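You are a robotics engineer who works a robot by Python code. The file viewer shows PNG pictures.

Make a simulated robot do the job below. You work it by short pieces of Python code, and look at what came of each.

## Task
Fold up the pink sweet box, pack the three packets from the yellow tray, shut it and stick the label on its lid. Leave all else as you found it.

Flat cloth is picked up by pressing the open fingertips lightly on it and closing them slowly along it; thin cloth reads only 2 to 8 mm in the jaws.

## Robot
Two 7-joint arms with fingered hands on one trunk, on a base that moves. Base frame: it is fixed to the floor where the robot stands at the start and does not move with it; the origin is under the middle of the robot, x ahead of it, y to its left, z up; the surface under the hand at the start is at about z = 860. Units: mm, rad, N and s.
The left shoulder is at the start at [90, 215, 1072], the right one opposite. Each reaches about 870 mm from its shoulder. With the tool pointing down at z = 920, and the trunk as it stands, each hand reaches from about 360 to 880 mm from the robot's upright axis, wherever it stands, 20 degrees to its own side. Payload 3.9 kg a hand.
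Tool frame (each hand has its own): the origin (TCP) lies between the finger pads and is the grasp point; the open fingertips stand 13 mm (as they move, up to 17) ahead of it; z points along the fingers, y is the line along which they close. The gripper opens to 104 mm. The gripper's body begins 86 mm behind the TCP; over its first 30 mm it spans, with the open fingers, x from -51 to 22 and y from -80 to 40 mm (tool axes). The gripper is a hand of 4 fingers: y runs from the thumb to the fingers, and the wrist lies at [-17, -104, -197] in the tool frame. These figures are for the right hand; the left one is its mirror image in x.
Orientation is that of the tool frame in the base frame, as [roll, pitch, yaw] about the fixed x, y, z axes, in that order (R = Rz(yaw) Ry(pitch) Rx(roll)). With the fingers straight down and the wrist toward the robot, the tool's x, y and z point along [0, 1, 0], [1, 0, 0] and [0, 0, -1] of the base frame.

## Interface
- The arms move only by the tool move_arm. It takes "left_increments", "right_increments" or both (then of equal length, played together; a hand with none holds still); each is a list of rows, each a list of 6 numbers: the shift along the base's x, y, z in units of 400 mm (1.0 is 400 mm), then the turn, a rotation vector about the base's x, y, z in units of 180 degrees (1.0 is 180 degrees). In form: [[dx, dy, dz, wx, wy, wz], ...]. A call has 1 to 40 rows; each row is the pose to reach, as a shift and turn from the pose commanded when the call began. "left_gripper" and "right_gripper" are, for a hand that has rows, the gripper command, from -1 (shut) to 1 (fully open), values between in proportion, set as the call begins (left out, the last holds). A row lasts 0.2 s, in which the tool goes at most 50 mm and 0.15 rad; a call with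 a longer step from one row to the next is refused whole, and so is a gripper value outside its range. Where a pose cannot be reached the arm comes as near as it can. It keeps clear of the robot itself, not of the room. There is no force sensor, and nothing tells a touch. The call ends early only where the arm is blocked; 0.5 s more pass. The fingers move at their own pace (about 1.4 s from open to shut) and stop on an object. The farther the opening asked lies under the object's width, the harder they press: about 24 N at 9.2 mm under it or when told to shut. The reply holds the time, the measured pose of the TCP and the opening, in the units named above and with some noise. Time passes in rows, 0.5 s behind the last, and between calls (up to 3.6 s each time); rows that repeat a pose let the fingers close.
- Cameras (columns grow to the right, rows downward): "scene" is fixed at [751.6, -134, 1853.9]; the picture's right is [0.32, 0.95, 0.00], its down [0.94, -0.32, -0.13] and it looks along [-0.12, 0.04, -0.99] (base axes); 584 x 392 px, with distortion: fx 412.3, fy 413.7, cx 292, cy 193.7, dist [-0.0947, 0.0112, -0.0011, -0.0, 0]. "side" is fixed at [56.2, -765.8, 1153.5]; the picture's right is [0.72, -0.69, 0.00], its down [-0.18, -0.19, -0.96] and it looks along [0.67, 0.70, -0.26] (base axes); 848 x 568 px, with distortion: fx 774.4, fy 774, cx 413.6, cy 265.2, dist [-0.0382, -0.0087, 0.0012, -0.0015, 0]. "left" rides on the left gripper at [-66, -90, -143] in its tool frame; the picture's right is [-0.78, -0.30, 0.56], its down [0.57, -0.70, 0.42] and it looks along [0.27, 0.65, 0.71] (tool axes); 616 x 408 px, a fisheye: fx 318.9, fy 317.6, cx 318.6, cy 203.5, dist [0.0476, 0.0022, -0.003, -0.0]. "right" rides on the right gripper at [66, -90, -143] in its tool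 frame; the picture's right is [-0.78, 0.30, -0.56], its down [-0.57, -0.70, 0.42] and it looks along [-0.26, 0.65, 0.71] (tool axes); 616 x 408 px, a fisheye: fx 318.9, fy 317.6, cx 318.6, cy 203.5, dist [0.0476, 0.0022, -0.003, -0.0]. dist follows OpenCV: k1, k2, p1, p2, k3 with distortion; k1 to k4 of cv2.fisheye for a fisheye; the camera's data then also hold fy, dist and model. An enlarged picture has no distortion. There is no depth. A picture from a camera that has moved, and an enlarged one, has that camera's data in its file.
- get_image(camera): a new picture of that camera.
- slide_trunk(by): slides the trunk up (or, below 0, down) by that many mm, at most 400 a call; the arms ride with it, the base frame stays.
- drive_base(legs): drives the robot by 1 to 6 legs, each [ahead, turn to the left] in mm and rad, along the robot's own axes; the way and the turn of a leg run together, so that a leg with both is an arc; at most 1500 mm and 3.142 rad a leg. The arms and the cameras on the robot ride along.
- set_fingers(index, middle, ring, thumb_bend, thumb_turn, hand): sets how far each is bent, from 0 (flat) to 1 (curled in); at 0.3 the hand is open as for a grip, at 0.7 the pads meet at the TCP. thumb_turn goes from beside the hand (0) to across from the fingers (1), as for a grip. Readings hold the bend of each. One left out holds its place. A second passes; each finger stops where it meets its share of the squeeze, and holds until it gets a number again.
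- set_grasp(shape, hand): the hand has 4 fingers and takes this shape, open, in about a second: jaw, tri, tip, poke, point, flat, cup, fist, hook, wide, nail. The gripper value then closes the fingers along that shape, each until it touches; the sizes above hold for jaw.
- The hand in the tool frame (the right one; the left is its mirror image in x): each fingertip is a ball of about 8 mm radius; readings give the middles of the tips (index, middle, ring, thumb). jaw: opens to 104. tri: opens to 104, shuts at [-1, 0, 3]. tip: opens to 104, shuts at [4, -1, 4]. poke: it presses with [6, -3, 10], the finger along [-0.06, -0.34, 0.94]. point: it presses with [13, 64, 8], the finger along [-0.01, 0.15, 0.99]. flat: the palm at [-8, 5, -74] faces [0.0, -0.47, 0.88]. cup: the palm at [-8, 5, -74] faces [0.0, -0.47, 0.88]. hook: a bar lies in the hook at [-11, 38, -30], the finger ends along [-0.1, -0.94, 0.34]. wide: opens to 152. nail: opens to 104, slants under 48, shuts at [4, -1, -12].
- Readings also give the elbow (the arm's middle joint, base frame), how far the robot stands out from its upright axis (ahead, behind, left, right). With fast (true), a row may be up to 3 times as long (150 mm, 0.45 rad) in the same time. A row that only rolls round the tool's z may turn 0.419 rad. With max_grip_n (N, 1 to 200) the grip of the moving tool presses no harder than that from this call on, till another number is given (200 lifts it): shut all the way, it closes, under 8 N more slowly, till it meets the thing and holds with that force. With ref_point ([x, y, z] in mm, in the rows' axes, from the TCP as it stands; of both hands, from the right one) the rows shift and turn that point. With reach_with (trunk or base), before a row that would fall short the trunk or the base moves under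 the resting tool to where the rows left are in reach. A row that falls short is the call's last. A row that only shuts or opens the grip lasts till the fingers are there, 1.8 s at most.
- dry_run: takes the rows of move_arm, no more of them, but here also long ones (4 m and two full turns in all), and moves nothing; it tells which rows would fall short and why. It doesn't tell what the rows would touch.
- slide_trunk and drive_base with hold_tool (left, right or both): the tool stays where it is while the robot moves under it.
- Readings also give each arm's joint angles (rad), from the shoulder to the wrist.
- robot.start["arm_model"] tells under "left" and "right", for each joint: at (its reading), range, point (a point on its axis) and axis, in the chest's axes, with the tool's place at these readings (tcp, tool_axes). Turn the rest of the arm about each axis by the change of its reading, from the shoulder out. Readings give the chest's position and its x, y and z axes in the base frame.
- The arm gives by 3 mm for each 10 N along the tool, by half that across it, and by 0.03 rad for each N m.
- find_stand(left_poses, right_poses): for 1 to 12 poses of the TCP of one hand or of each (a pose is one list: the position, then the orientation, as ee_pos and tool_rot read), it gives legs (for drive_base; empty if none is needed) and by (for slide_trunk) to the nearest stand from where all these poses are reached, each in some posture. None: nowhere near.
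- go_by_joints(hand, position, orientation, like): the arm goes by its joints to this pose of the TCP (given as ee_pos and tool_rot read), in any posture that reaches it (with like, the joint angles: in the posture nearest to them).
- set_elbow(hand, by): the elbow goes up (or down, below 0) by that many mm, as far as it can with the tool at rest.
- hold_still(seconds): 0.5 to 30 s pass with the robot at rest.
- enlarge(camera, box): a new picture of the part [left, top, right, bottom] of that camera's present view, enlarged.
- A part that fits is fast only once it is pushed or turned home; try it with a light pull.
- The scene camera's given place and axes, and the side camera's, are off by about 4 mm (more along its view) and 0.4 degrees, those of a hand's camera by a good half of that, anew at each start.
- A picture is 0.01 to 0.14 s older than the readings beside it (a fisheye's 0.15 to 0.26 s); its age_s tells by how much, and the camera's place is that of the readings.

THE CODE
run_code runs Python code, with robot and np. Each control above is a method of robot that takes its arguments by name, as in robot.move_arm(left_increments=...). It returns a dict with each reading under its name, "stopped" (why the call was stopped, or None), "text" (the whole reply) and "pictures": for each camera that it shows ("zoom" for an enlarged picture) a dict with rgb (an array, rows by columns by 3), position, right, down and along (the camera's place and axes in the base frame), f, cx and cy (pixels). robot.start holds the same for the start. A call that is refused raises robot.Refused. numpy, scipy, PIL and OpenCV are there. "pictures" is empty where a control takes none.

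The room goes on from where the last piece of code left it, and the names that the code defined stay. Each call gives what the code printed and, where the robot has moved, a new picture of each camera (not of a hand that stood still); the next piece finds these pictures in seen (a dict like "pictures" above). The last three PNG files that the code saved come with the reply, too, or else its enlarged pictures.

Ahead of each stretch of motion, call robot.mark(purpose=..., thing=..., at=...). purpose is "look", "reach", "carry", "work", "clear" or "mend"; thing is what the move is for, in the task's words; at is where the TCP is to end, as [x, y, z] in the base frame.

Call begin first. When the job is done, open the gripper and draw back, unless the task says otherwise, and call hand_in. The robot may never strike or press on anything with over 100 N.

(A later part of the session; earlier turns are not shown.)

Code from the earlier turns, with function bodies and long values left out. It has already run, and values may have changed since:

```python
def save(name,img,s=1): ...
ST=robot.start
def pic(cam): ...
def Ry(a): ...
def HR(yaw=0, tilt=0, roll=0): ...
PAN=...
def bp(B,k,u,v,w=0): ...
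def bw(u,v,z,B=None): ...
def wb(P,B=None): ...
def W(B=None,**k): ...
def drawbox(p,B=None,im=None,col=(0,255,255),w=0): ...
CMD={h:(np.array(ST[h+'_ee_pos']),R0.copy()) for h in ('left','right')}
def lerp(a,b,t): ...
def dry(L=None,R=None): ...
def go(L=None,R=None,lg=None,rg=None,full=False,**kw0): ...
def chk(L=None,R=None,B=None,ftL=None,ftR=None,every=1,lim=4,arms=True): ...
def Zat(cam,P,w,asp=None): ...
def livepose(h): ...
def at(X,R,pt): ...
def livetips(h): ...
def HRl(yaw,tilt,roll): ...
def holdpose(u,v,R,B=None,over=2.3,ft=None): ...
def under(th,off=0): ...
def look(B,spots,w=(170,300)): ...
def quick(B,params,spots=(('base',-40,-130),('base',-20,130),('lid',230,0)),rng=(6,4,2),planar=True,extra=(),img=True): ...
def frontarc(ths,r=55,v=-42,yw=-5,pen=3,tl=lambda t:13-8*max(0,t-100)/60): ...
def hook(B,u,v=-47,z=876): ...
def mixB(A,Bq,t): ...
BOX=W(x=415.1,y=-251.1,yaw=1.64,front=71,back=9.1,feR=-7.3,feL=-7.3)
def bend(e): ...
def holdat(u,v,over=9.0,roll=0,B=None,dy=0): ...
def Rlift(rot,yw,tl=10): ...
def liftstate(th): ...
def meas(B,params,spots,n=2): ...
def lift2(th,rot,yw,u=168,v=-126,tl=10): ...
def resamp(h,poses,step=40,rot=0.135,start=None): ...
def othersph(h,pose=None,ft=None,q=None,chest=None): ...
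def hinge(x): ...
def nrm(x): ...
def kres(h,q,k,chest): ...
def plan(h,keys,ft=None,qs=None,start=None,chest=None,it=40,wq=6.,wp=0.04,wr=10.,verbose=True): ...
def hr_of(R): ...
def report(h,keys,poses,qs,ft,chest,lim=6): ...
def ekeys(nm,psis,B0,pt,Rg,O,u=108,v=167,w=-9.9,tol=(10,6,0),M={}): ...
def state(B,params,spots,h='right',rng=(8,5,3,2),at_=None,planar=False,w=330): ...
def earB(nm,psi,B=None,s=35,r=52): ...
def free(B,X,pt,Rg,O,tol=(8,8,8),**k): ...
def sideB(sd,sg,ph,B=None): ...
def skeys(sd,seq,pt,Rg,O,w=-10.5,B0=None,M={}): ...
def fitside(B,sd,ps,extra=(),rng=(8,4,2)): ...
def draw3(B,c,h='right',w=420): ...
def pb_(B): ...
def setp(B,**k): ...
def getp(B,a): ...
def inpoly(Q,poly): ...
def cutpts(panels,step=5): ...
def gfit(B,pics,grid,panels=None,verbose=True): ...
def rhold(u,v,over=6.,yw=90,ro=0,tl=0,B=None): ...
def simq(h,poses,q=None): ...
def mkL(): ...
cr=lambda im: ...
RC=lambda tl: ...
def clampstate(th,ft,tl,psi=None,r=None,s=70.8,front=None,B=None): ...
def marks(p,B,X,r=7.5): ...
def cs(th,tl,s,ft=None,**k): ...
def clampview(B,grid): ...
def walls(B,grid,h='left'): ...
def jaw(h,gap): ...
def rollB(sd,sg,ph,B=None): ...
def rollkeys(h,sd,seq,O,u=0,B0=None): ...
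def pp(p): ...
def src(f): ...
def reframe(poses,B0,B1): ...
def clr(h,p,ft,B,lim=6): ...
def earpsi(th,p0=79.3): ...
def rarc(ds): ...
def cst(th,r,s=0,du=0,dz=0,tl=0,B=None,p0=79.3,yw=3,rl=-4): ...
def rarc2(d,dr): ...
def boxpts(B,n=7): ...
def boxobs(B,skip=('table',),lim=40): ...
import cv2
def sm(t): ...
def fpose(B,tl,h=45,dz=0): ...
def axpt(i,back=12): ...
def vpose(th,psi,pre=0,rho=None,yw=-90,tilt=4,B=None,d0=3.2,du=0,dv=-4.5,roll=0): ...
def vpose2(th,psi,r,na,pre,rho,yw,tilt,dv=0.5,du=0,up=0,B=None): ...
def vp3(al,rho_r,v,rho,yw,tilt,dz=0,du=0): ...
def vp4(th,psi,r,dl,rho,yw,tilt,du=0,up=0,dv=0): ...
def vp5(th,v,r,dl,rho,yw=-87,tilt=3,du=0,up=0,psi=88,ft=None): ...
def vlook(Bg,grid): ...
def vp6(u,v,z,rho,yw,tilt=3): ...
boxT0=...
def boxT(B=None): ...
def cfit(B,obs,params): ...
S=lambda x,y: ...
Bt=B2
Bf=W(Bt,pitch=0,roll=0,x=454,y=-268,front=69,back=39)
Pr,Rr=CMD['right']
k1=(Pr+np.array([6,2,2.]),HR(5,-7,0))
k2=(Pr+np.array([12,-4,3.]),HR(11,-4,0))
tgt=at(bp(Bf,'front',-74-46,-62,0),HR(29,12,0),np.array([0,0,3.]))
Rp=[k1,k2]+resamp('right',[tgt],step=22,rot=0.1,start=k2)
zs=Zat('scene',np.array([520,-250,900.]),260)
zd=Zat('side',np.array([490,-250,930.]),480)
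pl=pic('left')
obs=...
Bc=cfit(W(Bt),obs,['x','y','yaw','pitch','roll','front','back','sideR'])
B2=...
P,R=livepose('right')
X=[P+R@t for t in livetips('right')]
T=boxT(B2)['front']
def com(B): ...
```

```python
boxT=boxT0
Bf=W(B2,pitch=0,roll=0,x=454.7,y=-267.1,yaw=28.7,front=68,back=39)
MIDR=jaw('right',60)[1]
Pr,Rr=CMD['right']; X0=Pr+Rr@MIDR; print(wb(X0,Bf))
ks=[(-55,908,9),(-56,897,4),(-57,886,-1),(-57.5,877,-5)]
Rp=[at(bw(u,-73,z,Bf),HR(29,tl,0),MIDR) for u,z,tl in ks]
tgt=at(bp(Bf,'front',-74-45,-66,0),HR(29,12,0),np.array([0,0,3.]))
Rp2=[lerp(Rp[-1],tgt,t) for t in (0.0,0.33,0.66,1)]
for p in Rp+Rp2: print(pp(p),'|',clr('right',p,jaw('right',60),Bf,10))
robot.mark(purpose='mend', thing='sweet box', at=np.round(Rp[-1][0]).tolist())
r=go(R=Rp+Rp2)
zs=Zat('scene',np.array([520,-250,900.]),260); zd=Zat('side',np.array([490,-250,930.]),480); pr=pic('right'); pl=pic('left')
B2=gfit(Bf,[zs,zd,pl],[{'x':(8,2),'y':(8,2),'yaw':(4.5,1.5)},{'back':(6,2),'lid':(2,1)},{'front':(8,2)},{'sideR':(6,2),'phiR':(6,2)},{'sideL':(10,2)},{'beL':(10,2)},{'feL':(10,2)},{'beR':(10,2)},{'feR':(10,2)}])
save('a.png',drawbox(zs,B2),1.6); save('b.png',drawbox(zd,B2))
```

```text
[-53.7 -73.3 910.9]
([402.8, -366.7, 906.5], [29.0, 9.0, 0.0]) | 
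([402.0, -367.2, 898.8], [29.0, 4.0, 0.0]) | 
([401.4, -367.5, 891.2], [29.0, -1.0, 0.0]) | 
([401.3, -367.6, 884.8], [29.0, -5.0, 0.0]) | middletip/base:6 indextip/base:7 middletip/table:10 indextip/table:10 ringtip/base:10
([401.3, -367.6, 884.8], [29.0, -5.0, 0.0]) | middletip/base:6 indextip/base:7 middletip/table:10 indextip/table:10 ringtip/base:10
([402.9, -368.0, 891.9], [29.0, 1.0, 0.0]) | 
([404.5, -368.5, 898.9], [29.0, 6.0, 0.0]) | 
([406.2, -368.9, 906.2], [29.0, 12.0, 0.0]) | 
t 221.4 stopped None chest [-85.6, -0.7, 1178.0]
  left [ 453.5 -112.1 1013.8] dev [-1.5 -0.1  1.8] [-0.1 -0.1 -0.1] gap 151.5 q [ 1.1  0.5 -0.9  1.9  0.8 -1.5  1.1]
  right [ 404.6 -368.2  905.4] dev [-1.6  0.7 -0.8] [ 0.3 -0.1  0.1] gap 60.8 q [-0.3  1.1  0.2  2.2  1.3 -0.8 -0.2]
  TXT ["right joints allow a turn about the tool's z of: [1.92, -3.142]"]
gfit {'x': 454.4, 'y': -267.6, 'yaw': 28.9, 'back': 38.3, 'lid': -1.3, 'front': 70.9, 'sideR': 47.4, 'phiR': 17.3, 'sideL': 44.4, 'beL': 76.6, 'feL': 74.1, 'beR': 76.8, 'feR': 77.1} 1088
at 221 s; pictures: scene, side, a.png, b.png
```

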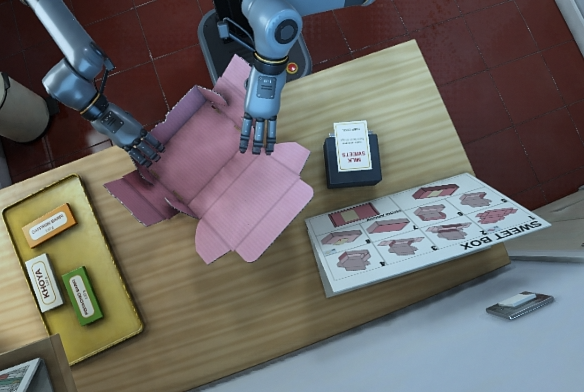

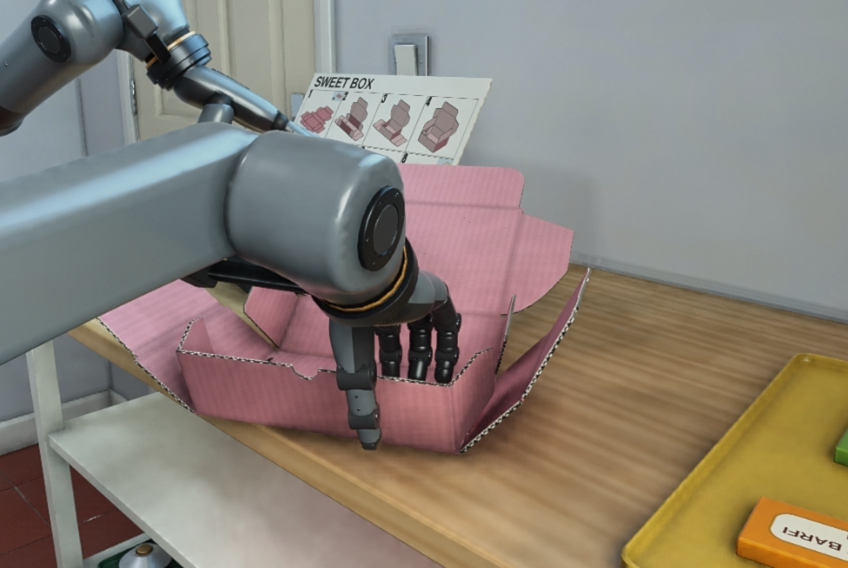

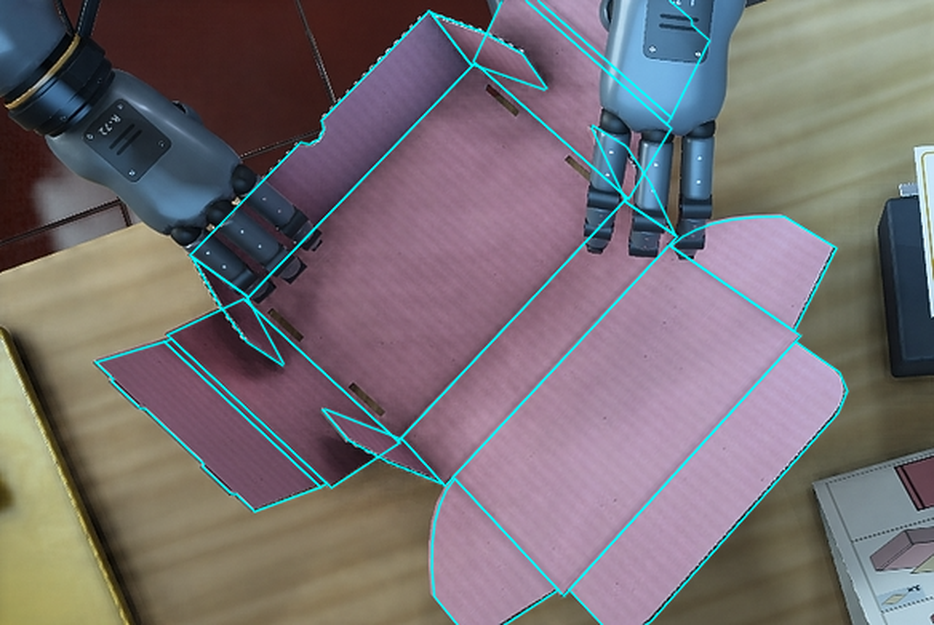

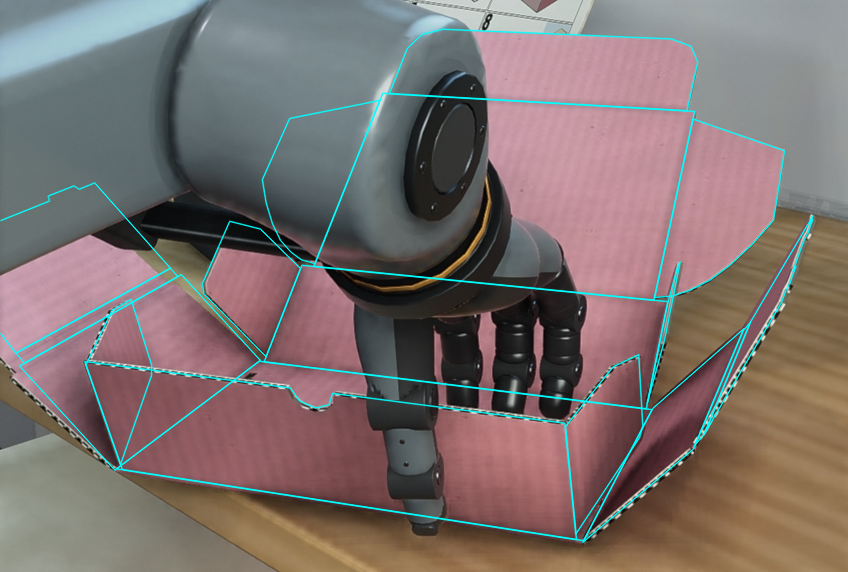

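```python
BOX.update({k:round(float(B2[k]),1) for k in B2}); BOX.pop('pitch',None); BOX.pop('roll',None)
tgt=at(bp(BOX,'front',-74-45,-66,0),HR(29,14,0),np.array([0,-2,2.7]))
print(pp(tgt))
r=go(R=[tgt,tgt],rg=-1)
r=robot.hold_still(seconds=0.5) if ST['right_finger_gap']>6 else r
print(livetips('right'), ST['right_finger_gap'])
zs=Zat('scene',np.array([520,-250,900.]),260); zd=Zat('side',np.array([490,-250,930.]),480); pl=pic('left')
B2=gfit(BOX,[zs,zd,pl],[{'x':(6,1.5),'y':(6,1.5),'yaw':(3,1)},{'front':(6,2)},{'back':(4,2)}])
save('a.png',drawbox(zs,B2),1.5); save('b.png',drawbox(zd,B2))
```

```text
([409.7, -367.6, 907.1], [29.0, 14.0, 0.0])
t 222.3 stopped None chest [-85.0, -0.6, 1178.0]
  left [ 454.1 -111.9 1013.5] dev [-0.9  0.1  1.5] [-0.1 -0.1  0. ] gap 151.5 q [ 1.1  0.5 -0.9  1.9  0.8 -1.5  1.1]
  right [ 410.2 -367.1  907.3] dev [0.5 0.5 0.2] [-0.2 -0.   0.1] gap 42.9 q [-0.4  1.1  0.2  2.2  1.3 -0.8 -0.2]
  TXT ["right joints allow a turn about the tool's z of: [1.92, -3.142]"]
[[  7.8  15.6   4. ]
 [-11.5  17.4   4.5]
 [-31.1  16.4   1.1]
 [ -0.5 -21.9   2.9]] 42.9
gfit {'x': 454.4, 'y': -267.6, 'yaw': 28.8, 'front': 70.9, 'back': 38.3} 1069
at 223 s; pictures: scene, right, side, a.png, b.png
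```

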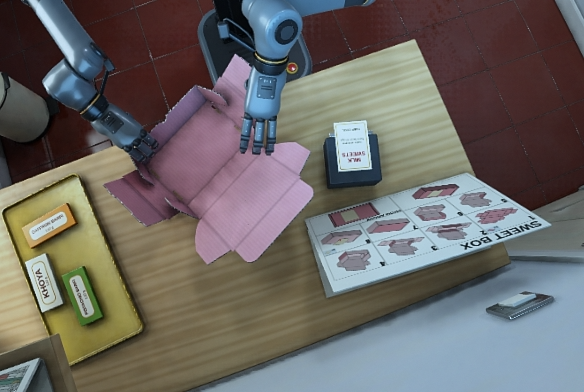

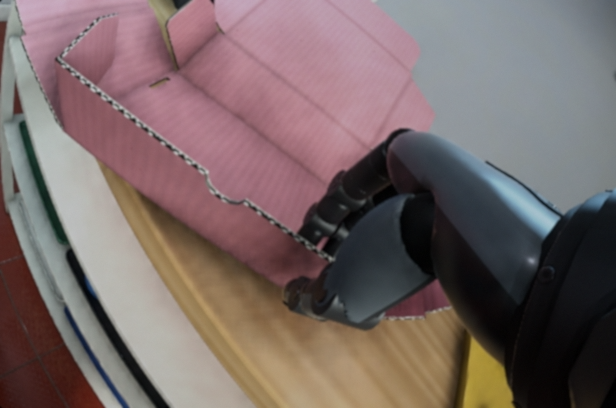

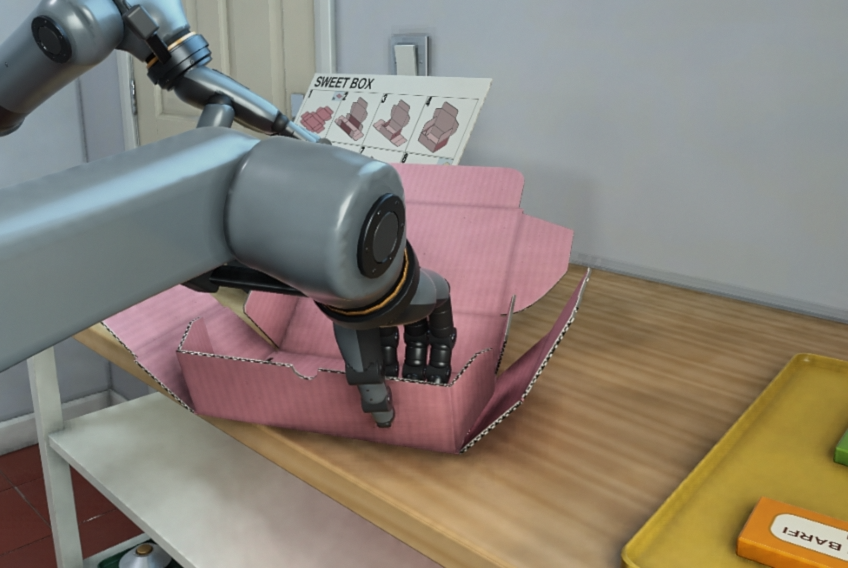

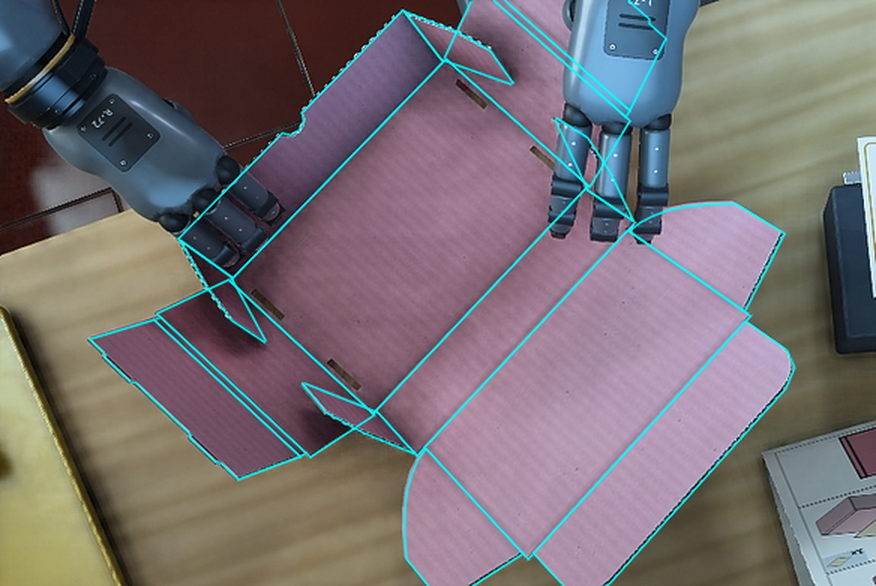

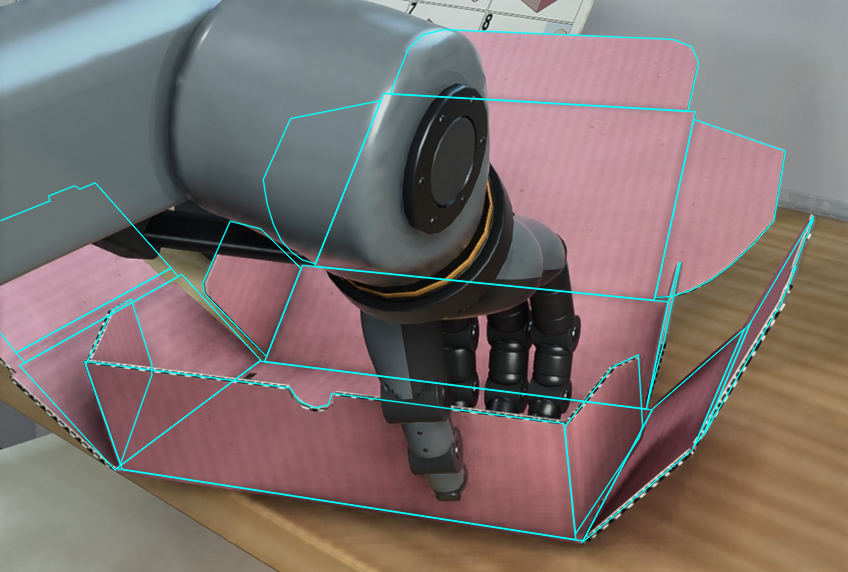

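```python
r=go(R=[CMD['right']],rg=-1,max_grip_n=200)
print(livetips('right'), ST['right_finger_gap'], ST['right_bend'])
print(r['text'][:1500] if isinstance(r,dict) else '')
zs=Zat('scene',np.array([520,-250,900.]),260); zd=Zat('side',np.array([490,-250,930.]),480); pl=pic('left')
B2=gfit(BOX,[zs,zd,pl],[{'x':(6,1.5),'y':(6,1.5),'yaw':(3,1)},{'front':(6,2)},{'back':(4,2)}])
save('a.png',drawbox(zd,B2))
```

```text
t 224.1 stopped None chest [-85.2, -0.6, 1178.0]
  left [ 454.  -111.9 1013.6] dev [-1.   0.1  1.6] [-0.1 -0.1  0. ] gap 151.5 q [ 1.1  0.5 -0.9  1.9  0.8 -1.5  1.1]
  right [ 410.3 -367.1  907.2] dev [0.6 0.5 0.1] [-0.3 -0.1  0.2] gap 0.0 q [-0.4  1.1  0.2  2.2  1.3 -0.8 -0.2]
  TXT ["right joints allow a turn about the tool's z of: [1.92, -3.142]"]
[[  6.9   4.4   4.3]
 [-11.4   4.7   3.4]
 [-30.2   4.2   0.2]
 [ -0.1  -9.9   2.8]] 0.0 [0.71, 0.71, 0.71, 0.69, 1.0]
t: 224.1
left_ee_pos: [454.0, -111.9, 1013.6]
left_tool_rot: [-3.09, 0.175, 1.196]
left_finger_gap: 151.5
left_shape: wide
left_bend: [0.13, 0.16, 0.12, 0.0, 0.96]
left_fingertips: [[-15.2, 83.1, -15.4], [10.3, 84.0, -14.1], [36.7, 84.4, -17.3], [0.6, -83.5, -13.5]]
left_joint angles: [1.087, 0.463, -0.932, 1.881, 0.798, -1.463, 1.087]
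left_elbow: [268.0, 276.5, 1080.6]
right_ee_pos: [410.3, -367.1, 907.2]
right_tool_rot: [2.899, 0.005, 2.081]
right_finger_gap: 0.0
right_shape: jaw
right_bend: [0.71, 0.71, 0.71, 0.69, 1.0]
right_fingertips: [[7.4, 3.9, 4.5], [-10.7, 4.4, 3.1], [-29.4, 3.7, -0.3], [-1.3, -9.6, 3.1]]
right_joint angles: [-0.356, 1.124, 0.213, 2.166, 1.326, -0.796, -0.232]
right_elbow: [-64.4, -486.3, 1061.7]
right joints allow a turn about the tool's z of: [1.92, -3.142]
trunk travel left (down, up): [-630.0, 310.0]
robot x, y, heading: [-84.2, -2.2, -0.003]
stands out: [646.0, 235.0, 341.0, 561.0]
chest position: [-85.2, -0.6, 1178.0]
chest axes: [[1.0, -0.0013, -0.0001], [0.0013, 1.0, 0.0001], [0.0001, -0.0001, 1.0]]
gfit {'x': 457.4, 'y': -267.6, 'yaw': 27.9, 'front': 71.8, 'back': 38.0} 1035
at 224 s; pictures: scene, right, side, a.png
```

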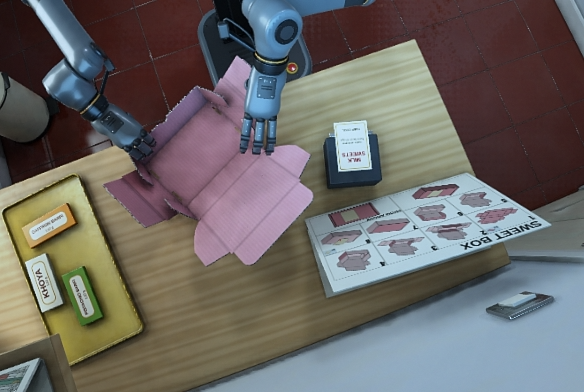

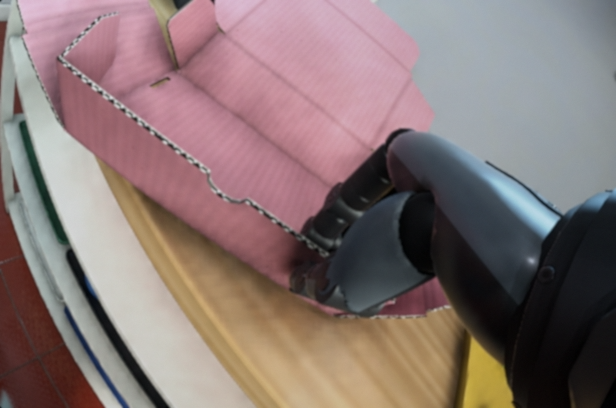

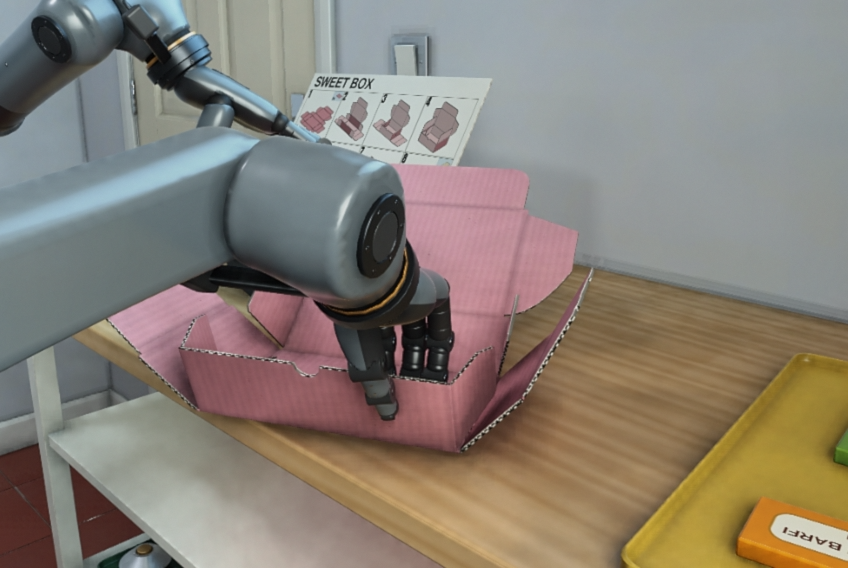

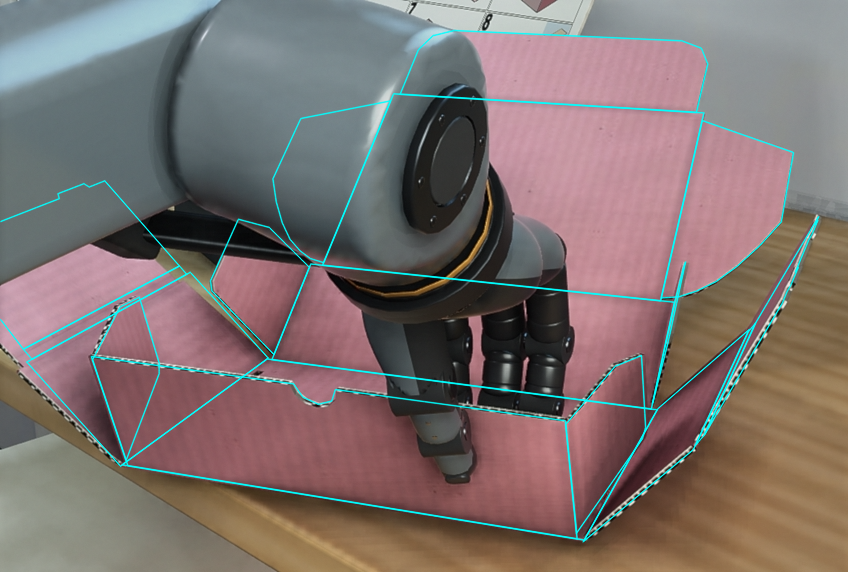

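```python
BOX.update({k:round(float(B2[k]),1) for k in ['x','y','yaw','front','back']})
PT=np.array([0,-2.7,2.9])
Pc,Rc=CMD['right']; Xp=Pc+Rc@PT
T=boxT(BOX)['front']; loc=T[0].T@(Xp-T[1]); print(loc)
Bd=[]
for t in np.linspace(0,1,10)[1:]:
    b=sm(t*1.05); c=sm((t-0.35)/0.65)
    Bd.append(W(BOX,x=BOX['x']+(443-BOX['x'])*b,y=BOX['y']+(-254-BOX['y'])*b,yaw=BOX['yaw']+(-1-BOX['yaw'])*b,front=71.8+(91-71.8)*c))
Rd=[at(bp(B,'front',*loc)+np.array([0,0,-1.5*sm((B['front']-71.8)/8)]),HR(B['yaw']+1.1,14-(B['front']-71.8)*1.15,0),PT) for B in Bd]
print([pp(p) for p in Rd[::2]],pp(Rd[-1]))
FW=np.array([[-12.5,65,0.5],[11,66,1.5],[35.5,66,-3],[0,-66,-2.]])
Lh=at(bw(100,125,990,Bd[-1]),HR(0,-4,-12),FW[1])
La=[lerp(CMD['left'],Lh,sm(t)) for t in np.linspace(0,1,10)[1:]]
print(pp(Lh))
for a,b,B in zip(La,Rd,Bd): print(clr('left',a,livetips('left'),B,15),'|',boxobs(B))
chk(L=La,R=Rd,B=Bd[-1],ftL=FW,ftR=jaw('right',60),lim=-5)
dry(L=La,R=Rd)
```

```text
[-119.3  -66.1   -2.8]
[([407.3, -366.2, 907.1], [28.0, 14.0, 0.0]), ([392.0, -356.0, 907.1], [21.0, 14.0, 0.0]), ([375.8, -338.9, 907.2], [11.0, 9.0, -0.0]), ([368.8, -323.4, 907.8], [3.0, -2.0, -0.0]), ([368.9, -318.8, 907.8], [0.0, -8.0, 0.0])] ([368.9, -318.8, 907.8], [0.0, -8.0, 0.0])
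([479.6, -141.2, 998.3], [0.0, -4.0, -12.0])
 | 
 | 
 | 
 | 
 | 
 | 
 | 
 | 
 | 
0  |L  |R  
1  |L  |R  
2  |L  |R  
3  |L  |R  
4  |L  |R  
5  |L  |R  
6  |L  |R  
7  |L  |R  
8  |L  |R  
q end [ 1.1  0.3 -1.   1.7  0.6 -1.6  1.5] [-0.1  1.1 -0.   2.4  0.8 -1.4  0.7]
DRY ['every row is in reach']
at 224 s; pictures: scene, side
```

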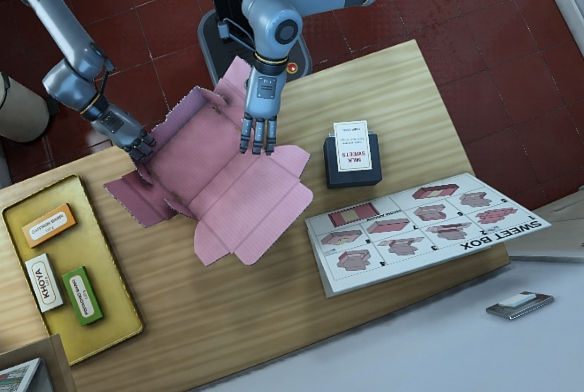

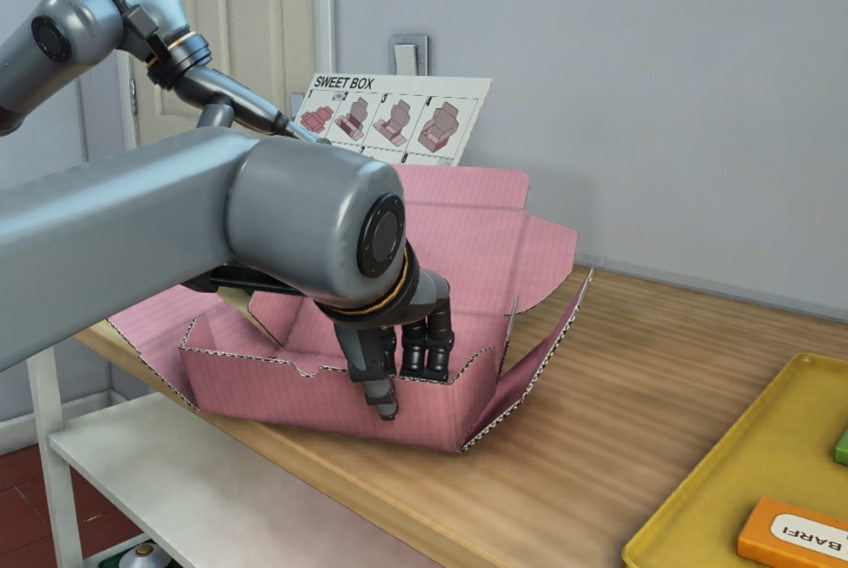

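```python
robot.mark(purpose='mend', thing='sweet box', at=np.round(Rd[-1][0]).tolist())
gw=lambda g: 2*g/152-1
r=go(L=La,R=Rd,lg=gw(116),max_grip_n=200)
print(livetips('left'),ST['left_finger_gap'])
Bg=W(Bd[-1],feL=84,feR=84,front=88,yaw=0)
zs=Zat('scene',np.array([520,-250,900.]),260); pr=pic('right'); zd=Zat('side',np.array([470,-250,920.]),450); pl=pic('left')
B2=gfit(Bg,[zs,zd,pr,pl],[{'x':(8,2),'y':(8,2),'yaw':(4,1)},{'front':(10,2)},{'back':(6,2),'lid':(4,2)},{'sideR':(6,2),'phiR':(8,2)},{'sideL':(6,2)},{'beL':(8,2)},{'feL':(8,2)},{'beR':(6,2)},{'feR':(8,2)}])
save('a.png',drawbox(zs,B2),1.6); save('b.png',drawbox(zd,B2)); save('c.png',drawbox(pr,B2),1.4)
```

```text
t 226.4 stopped None chest [-85.4, -0.4, 1178.0]
  left [ 479.2 -142.4  998.2] dev [-0.4 -1.2 -0.1] [ 0.1 -0.4 -0.1] gap 116.0 q [ 1.1  0.3 -1.   1.7  0.6 -1.6  1.4]
  right [ 369.3 -319.   907.4] dev [ 0.4 -0.2 -0.4] [ 0.2 -0.4 -0. ] gap 0.0 q [-0.1  1.1 -0.   2.4  0.8 -1.4  0.7]
  TXT ["left joints allow a turn about the tool's z of: [2.443, -1.571]", "right joints allow a turn about the tool's z of: [1.92, -3.84]"]
[[-13.2  64.3  -0.4]
 [ 10.4  65.7  -0.4]
 [ 34.5  65.9  -2.5]
 [ -0.2 -65.9  -2.1]] 116.0
gfit {'x': 445.3, 'y': -254.0, 'yaw': -1.3, 'front': 87.1, 'back': 37.9, 'lid': -0.1, 'sideR': 47.7, 'phiR': 16.3, 'sideL': 37.7, 'beL': 77.9, 'feL': 84.5, 'beR': 76.5, 'feR': 84.3} 965
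at 226 s; pictures: scene, right, left, side, a.png, b.png, c.png
```

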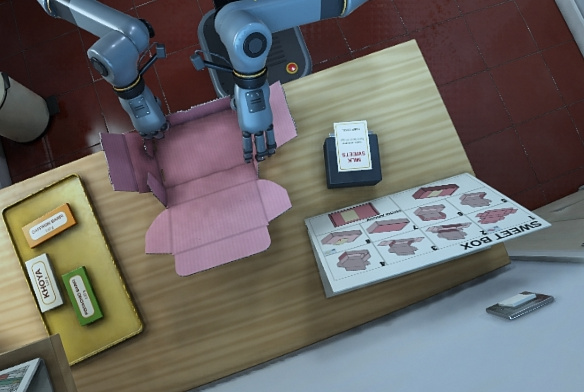

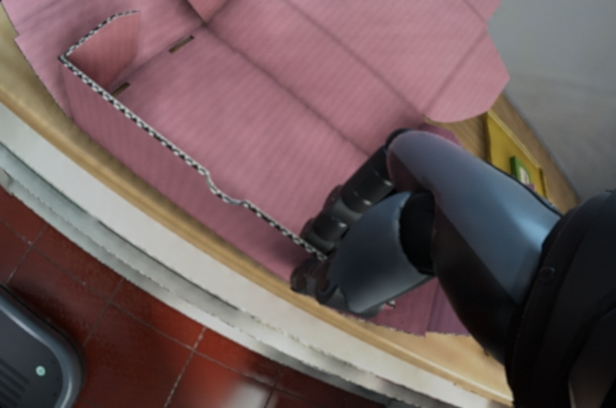

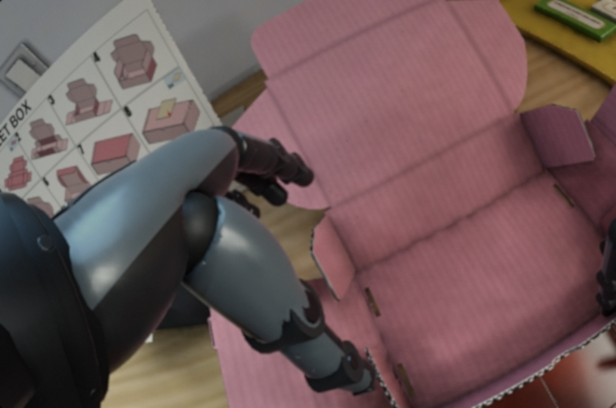

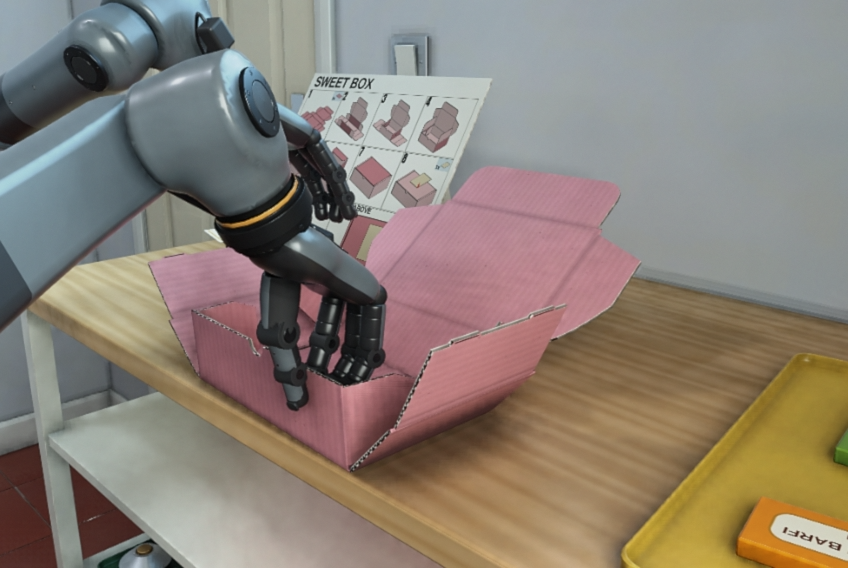

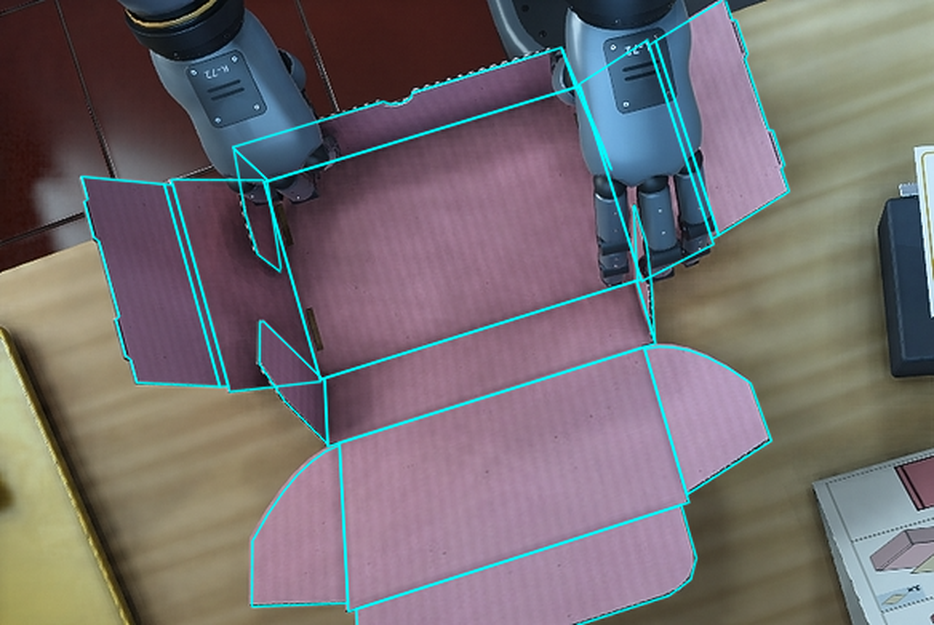

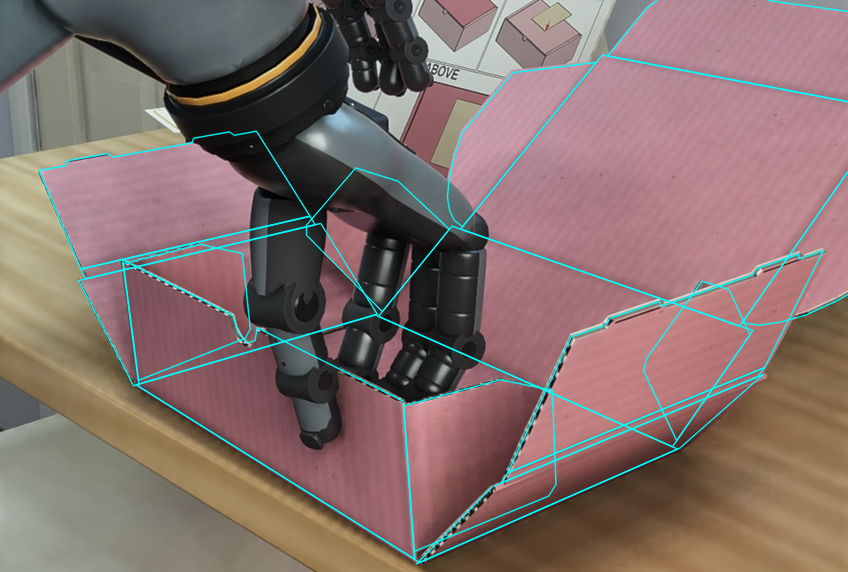

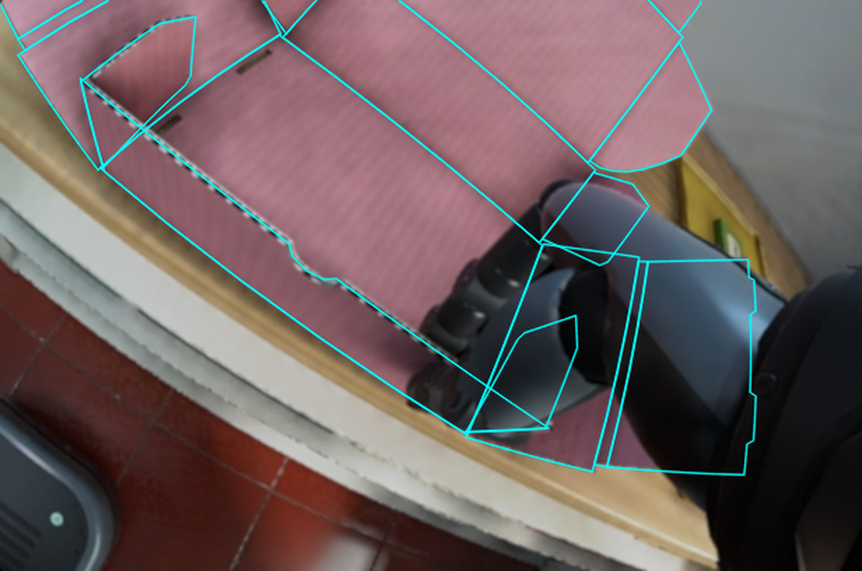

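```python
BOX.update({k:round(float(B2[k]),1) for k in B2})
FW=livetips('left').copy()
def cp(th,psi,r,dl,tilt,du=0,up=0,dv=0,ft=None,roll=-10):
    ft=FW if ft is None else ft
    Bk=W(BOX,back=th,beL=psi)
    C=wb(bp(Bk,'beL',74+66.5-3*r/44.7+8,113.3+r,0),BOX)
    return at(bw(C[0]+du-1.3,C[1]+dv-0.5,C[2]+up-dl,BOX),HR(BOX['yaw']+2,tilt,roll),ft[1]),Bk
t0,p0=BOX['back'],BOX['beL']
CS=[(t0,p0,40,0,-5,4,30),(t0,p0,40,0,-5,4,6),(t0,p0,40,1.5,-5,0,0),(44,79,39.5,3,-5,0,0),(51,81,38.7,4,-5,0,0),(58,83.5,38,4.7,-5,0,0),(65,86.5,37.2,5.5,-5,-0.3,0),(72,89.5,36.4,6.2,-5,-0.7,0),(79,92.5,35.6,7,-5,-1.2,0),(85,95,34.8,7.8,-5,-1.8,0),(91,97,34,8.5,-3,-2.5,0),(91,97,34,8.5,4,-2.5,0)]
PP=[cp(*c) for c in CS]
for c,(p,Bk) in zip(CS,PP): print(c[:4],pp(p),clr('left',p,FW,Bk,7),[wb(p[0]+p[1]@FW[i],BOX).round(1).tolist() for i in (1,3)])
chk(L=[p for p,_ in PP],B=W(BOX,back=0,beL=0),ftL=FW,ftR=jaw('right',60),lim=-20)
dry(L=[p for p,_ in PP])
robot.mark(purpose='reach', thing='left back ear of the sweet box', at=np.round(PP[1][0][0]).tolist())
r=go(L=[PP[0][0],lerp(PP[0][0],PP[1][0],.6),PP[1][0]])
P,R=livepose('left'); X=[P+R@t for t in livetips('left')]
print([wb(x,BOX).round(1).tolist() for x in X])
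c=bp(BOX,'beL',137,153,0)
save('a.png',marks(Zat('scene',c,70),BOX,X),1.5); save('b.png',marks(Zat('left',c,130),BOX,X)); save('c.png',marks(Zat('side',c,110),BOX,X))
```

```text
(37.9, 77.9, 40, 0) ([492.2, -146.4, 973.6], [1.0, -5.0, -10.0])  [[109.3, 121.2, 966.5], [-21.0, 106.5, 981.4]]
(37.9, 77.9, 40, 0) ([492.2, -146.4, 949.6], [1.0, -5.0, -10.0]) middletip/beL:5 [[109.3, 121.2, 942.5], [-21.0, 106.5, 957.4]]
(37.9, 77.9, 40, 1.5) ([488.2, -146.3, 942.1], [1.0, -5.0, -10.0]) middletip/beL:-3 middle/beL:2 [[105.3, 121.2, 935.0], [-25.0, 106.5, 949.9]]
(44, 79, 39.5, 3) ([480.3, -147.0, 943.4], [1.0, -5.0, -10.0]) middletip/beL:-4 middle/beL:1 [[97.4, 120.3, 936.3], [-32.9, 105.7, 951.2]]
(51, 81, 38.7, 4) ([471.0, -148.2, 944.6], [1.0, -5.0, -10.0]) middletip/beL:-5 middle/beL:0 [[88.2, 118.9, 937.4], [-42.1, 104.2, 952.4]]
(58, 83.5, 38, 4.7) ([461.6, -149.8, 945.0], [1.0, -5.0, -10.0]) middletip/beL:-6 middle/beL:-0 [[78.8, 117.1, 937.8], [-51.5, 102.4, 952.8]]
(65, 86.5, 37.2, 5.5) ([451.9, -151.6, 944.1], [1.0, -5.0, -10.0]) middletip/beL:-7 middle/beL:-1 [[69.2, 115.1, 936.9], [-61.2, 100.4, 951.9]]
(72, 89.5, 36.4, 6.2) ([442.3, -153.3, 942.2], [1.0, -5.0, -10.0]) middletip/beL:-7 middle/beL:-2 [[59.6, 113.1, 935.1], [-70.7, 98.4, 950.0]]
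(79, 92.5, 35.6, 7) ([433.0, -155.0, 939.2], [1.0, -5.0, -10.0]) middletip/beL:-8 middle/beL:-3 [[50.3, 111.2, 932.1], [-80.0, 96.6, 947.0]]
(85, 95, 34.8, 7.8) ([425.2, -156.3, 935.7], [1.0, -5.0, -10.0]) middletip/beL:-9 middle/beL:-3 [[42.7, 109.8, 928.6], [-87.7, 95.1, 943.5]]
(91, 97, 34, 8.5) ([417.6, -157.2, 929.5], [1.0, -3.0, -10.0]) middletip/beL:-9 middle/beL:-4 [[35.2, 108.7, 924.6], [-95.6, 94.0, 935.0]]
(91, 97, 34, 8.5) ([417.5, -157.2, 921.4], [1.0, 4.0, -10.0]) middletip/beL:-9 middle/beL:-4 thumb/front:5 [[35.2, 108.7, 924.6], [-95.9, 93.9, 918.9]]
0  |L  |R  
1  |L  |R  
2  |L  |R  
3  |L  |R  
4  |L  |R  
5  |L  |R  
6  |L  |R  
7  |L  |R  
8  |L  |R  
9  |L  |R  
10  |L  |R  
11  |L  |R  | HH (12, 'cam', 'cam')
q end [ 1.   0.3 -1.2  1.8  0.3 -1.6  1.7] [-0.1  1.1 -0.   2.4  0.8 -1.4  0.7]
DRY ['every row is in reach']
t 227.6 stopped None chest [-85.7, 1.0, 1177.2]
  left [ 491.7 -147.3  950.5] dev [-0.5 -0.9  0.9] [ 0.   0.  -0.3] gap 116.0 q [ 1.1  0.3 -1.1  1.6  0.6 -1.5  1.4]
  right [ 369.5 -318.9  907.3] dev [ 0.6 -0.1 -0.5] [ 0.2 -0.4 -0. ] gap 0.0 q [-0.1  1.1 -0.   2.4  0.8 -1.4  0.7]
  TXT ["left joints allow a turn about the tool's z of: [2.269, -1.222]"]
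[[108.8, 96.2, 945.9], [108.4, 120.1, 941.8], [107.9, 144.1, 940.8], [-22.4, 105.6, 956.6]]
at 228 s; pictures: scene, left, side, a.png, b.png, c.png
```

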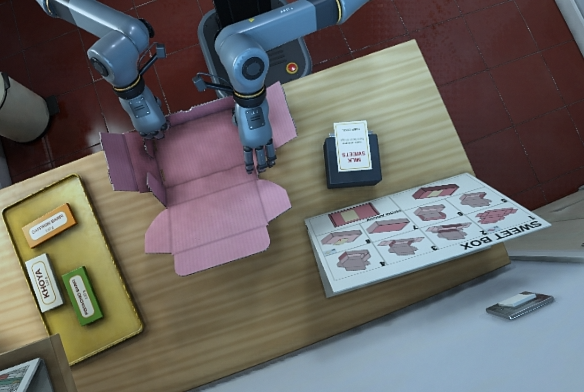

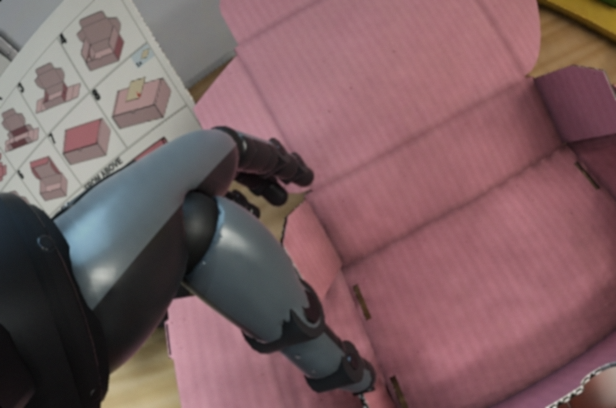

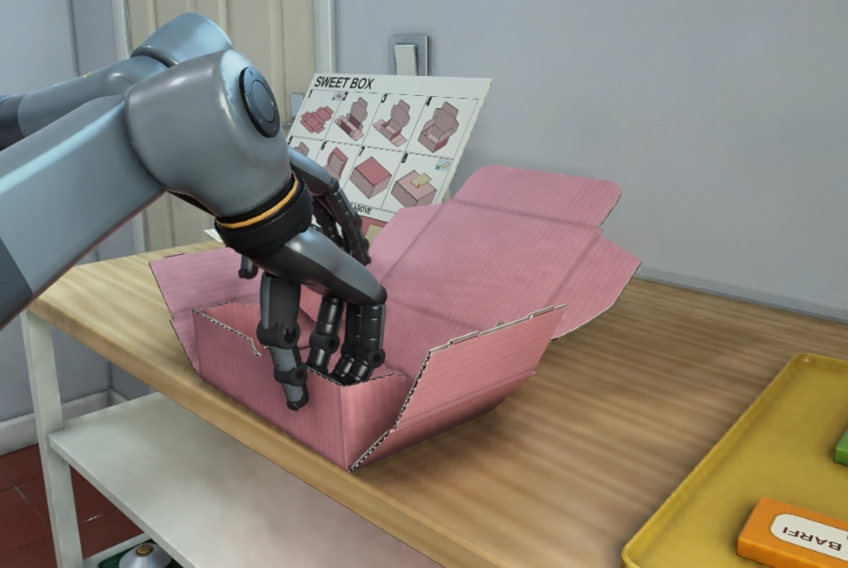

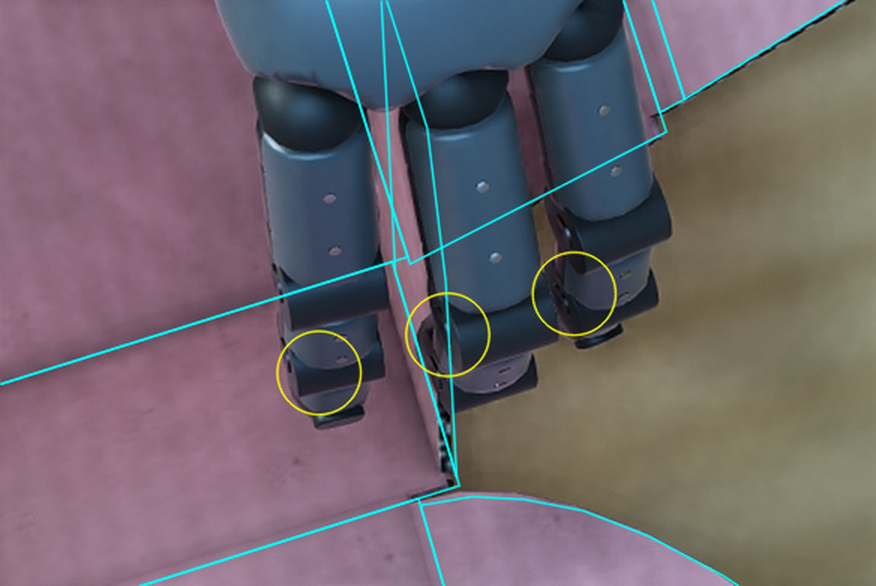

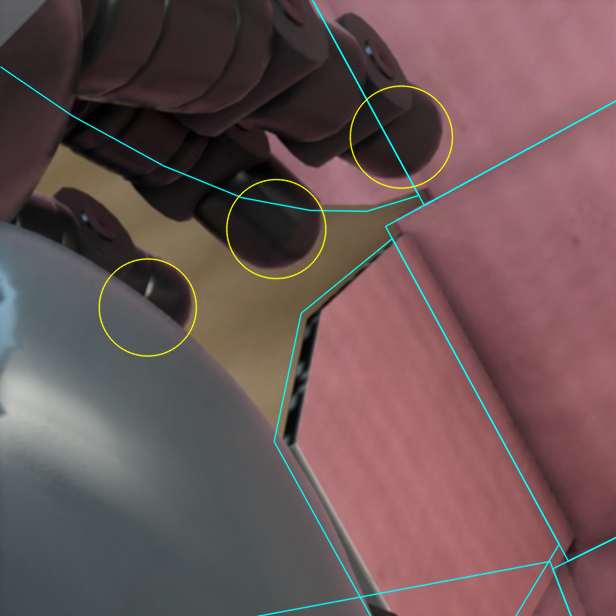

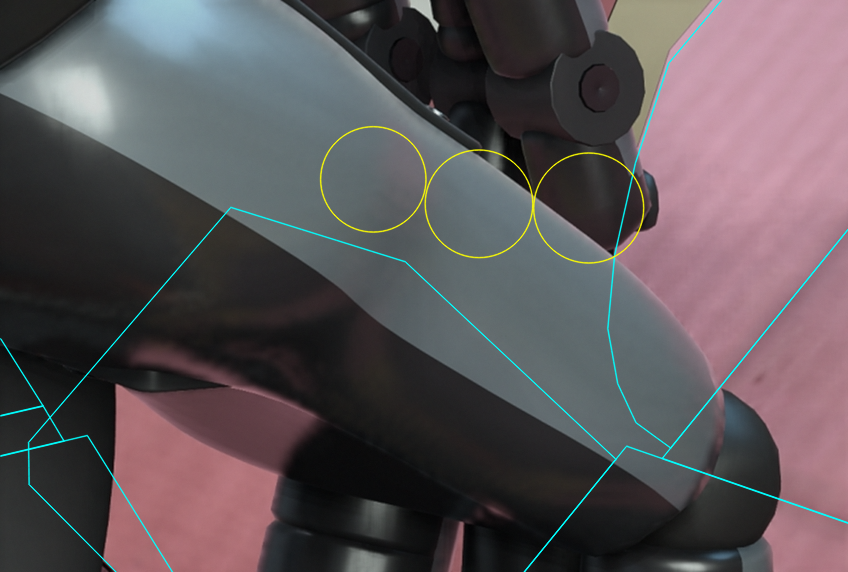

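```python
rl=lambda th: float(np.interp(th,[38,91],[-10,-13]))
PP=[cp(*c,dv=-1.5,roll=rl(c[0])) for c in CS]
robot.mark(purpose='work', thing='back wall of the sweet box', at=np.round(PP[-1][0][0]).tolist())
r=go(L=[p for p,_ in PP[2:8]])
def clook(Bg,grid):
    P,R=livepose('left'); X=[P+R@t for t in livetips('left')]
    print(livetips('left')-FW)
    c=bp(Bg,'beL',130,153,0)
    zs=Zat('scene',np.array([490,-230,930.]),250); zd=Zat('side',np.array([490,-250,990.]),520); zs2=Zat('scene',c,80); zl=Zat('left',c,170); pr=pic('right'); pl=pic('left')
    B2=gfit(Bg,[zs,zd,zs2,pr,pl],grid)
    T=boxT(B2)['beL']; q=T[0].T@(X[1]-T[1]); T=boxT(B2)['front']; q2=T[0].T@(X[3]-T[1])
    print('middle in ear: h',round(q[0]-74,1),'r',round(q[1]-113.3,1),'w',round(q[2],1),' thumb: h',round(-q2[0]-74,1),'v',round(q2[1],1),'w',round(q2[2],1))
    save('a.png',marks(zs2,B2,X),1.3); save('b.png',drawbox(zd,B2)); save('c.png',marks(zl,B2,X),1.1)
    return B2
B2=clook(W(BOX,back=68,beL=88,beR=78),[{'back':(28,2)},{'x':(4,1),'y':(3,1),'yaw':(2,1)},{'beL':(10,1)},{'back':(3,1),'lid':(2,1)}])
```

```text
t 229.3 stopped None chest [-86.5, 1.3, 1177.7]
  left [ 441.6 -154.9  947.5] dev [-0.7 -0.1  4.9] [-0.1 -1.3  0.2] gap 115.7 q [ 1.1  0.3 -1.1  1.8  0.5 -1.6  1.6]
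  right [ 369.  -318.8  907.4] dev [ 0.1  0.  -0.4] [ 0.2 -0.4 -0. ] gap 0.0 q [-0.1  1.1 -0.1  2.4  0.8 -1.4  0.7]
  TXT ["left joints allow a turn about the tool's z of: [2.793, -1.745]"]
[[-0.2  0.2  0.1]
 [ 0.  -1.4  1.2]
 [-0.2 -0.1  0.2]
 [ 0.5 -0.8  0.3]]
gfit {'back': 75.5, 'x': 445.2, 'y': -255.0, 'yaw': -1.6, 'beL': 90.1, 'lid': -3.0} 1151
middle in ear: h 72.3 r 36.3 w 1.4  thumb: h 91.7 v 96.7 w 5.7
at 230 s; pictures: scene, left, side, a.png, b.png, c.png
```

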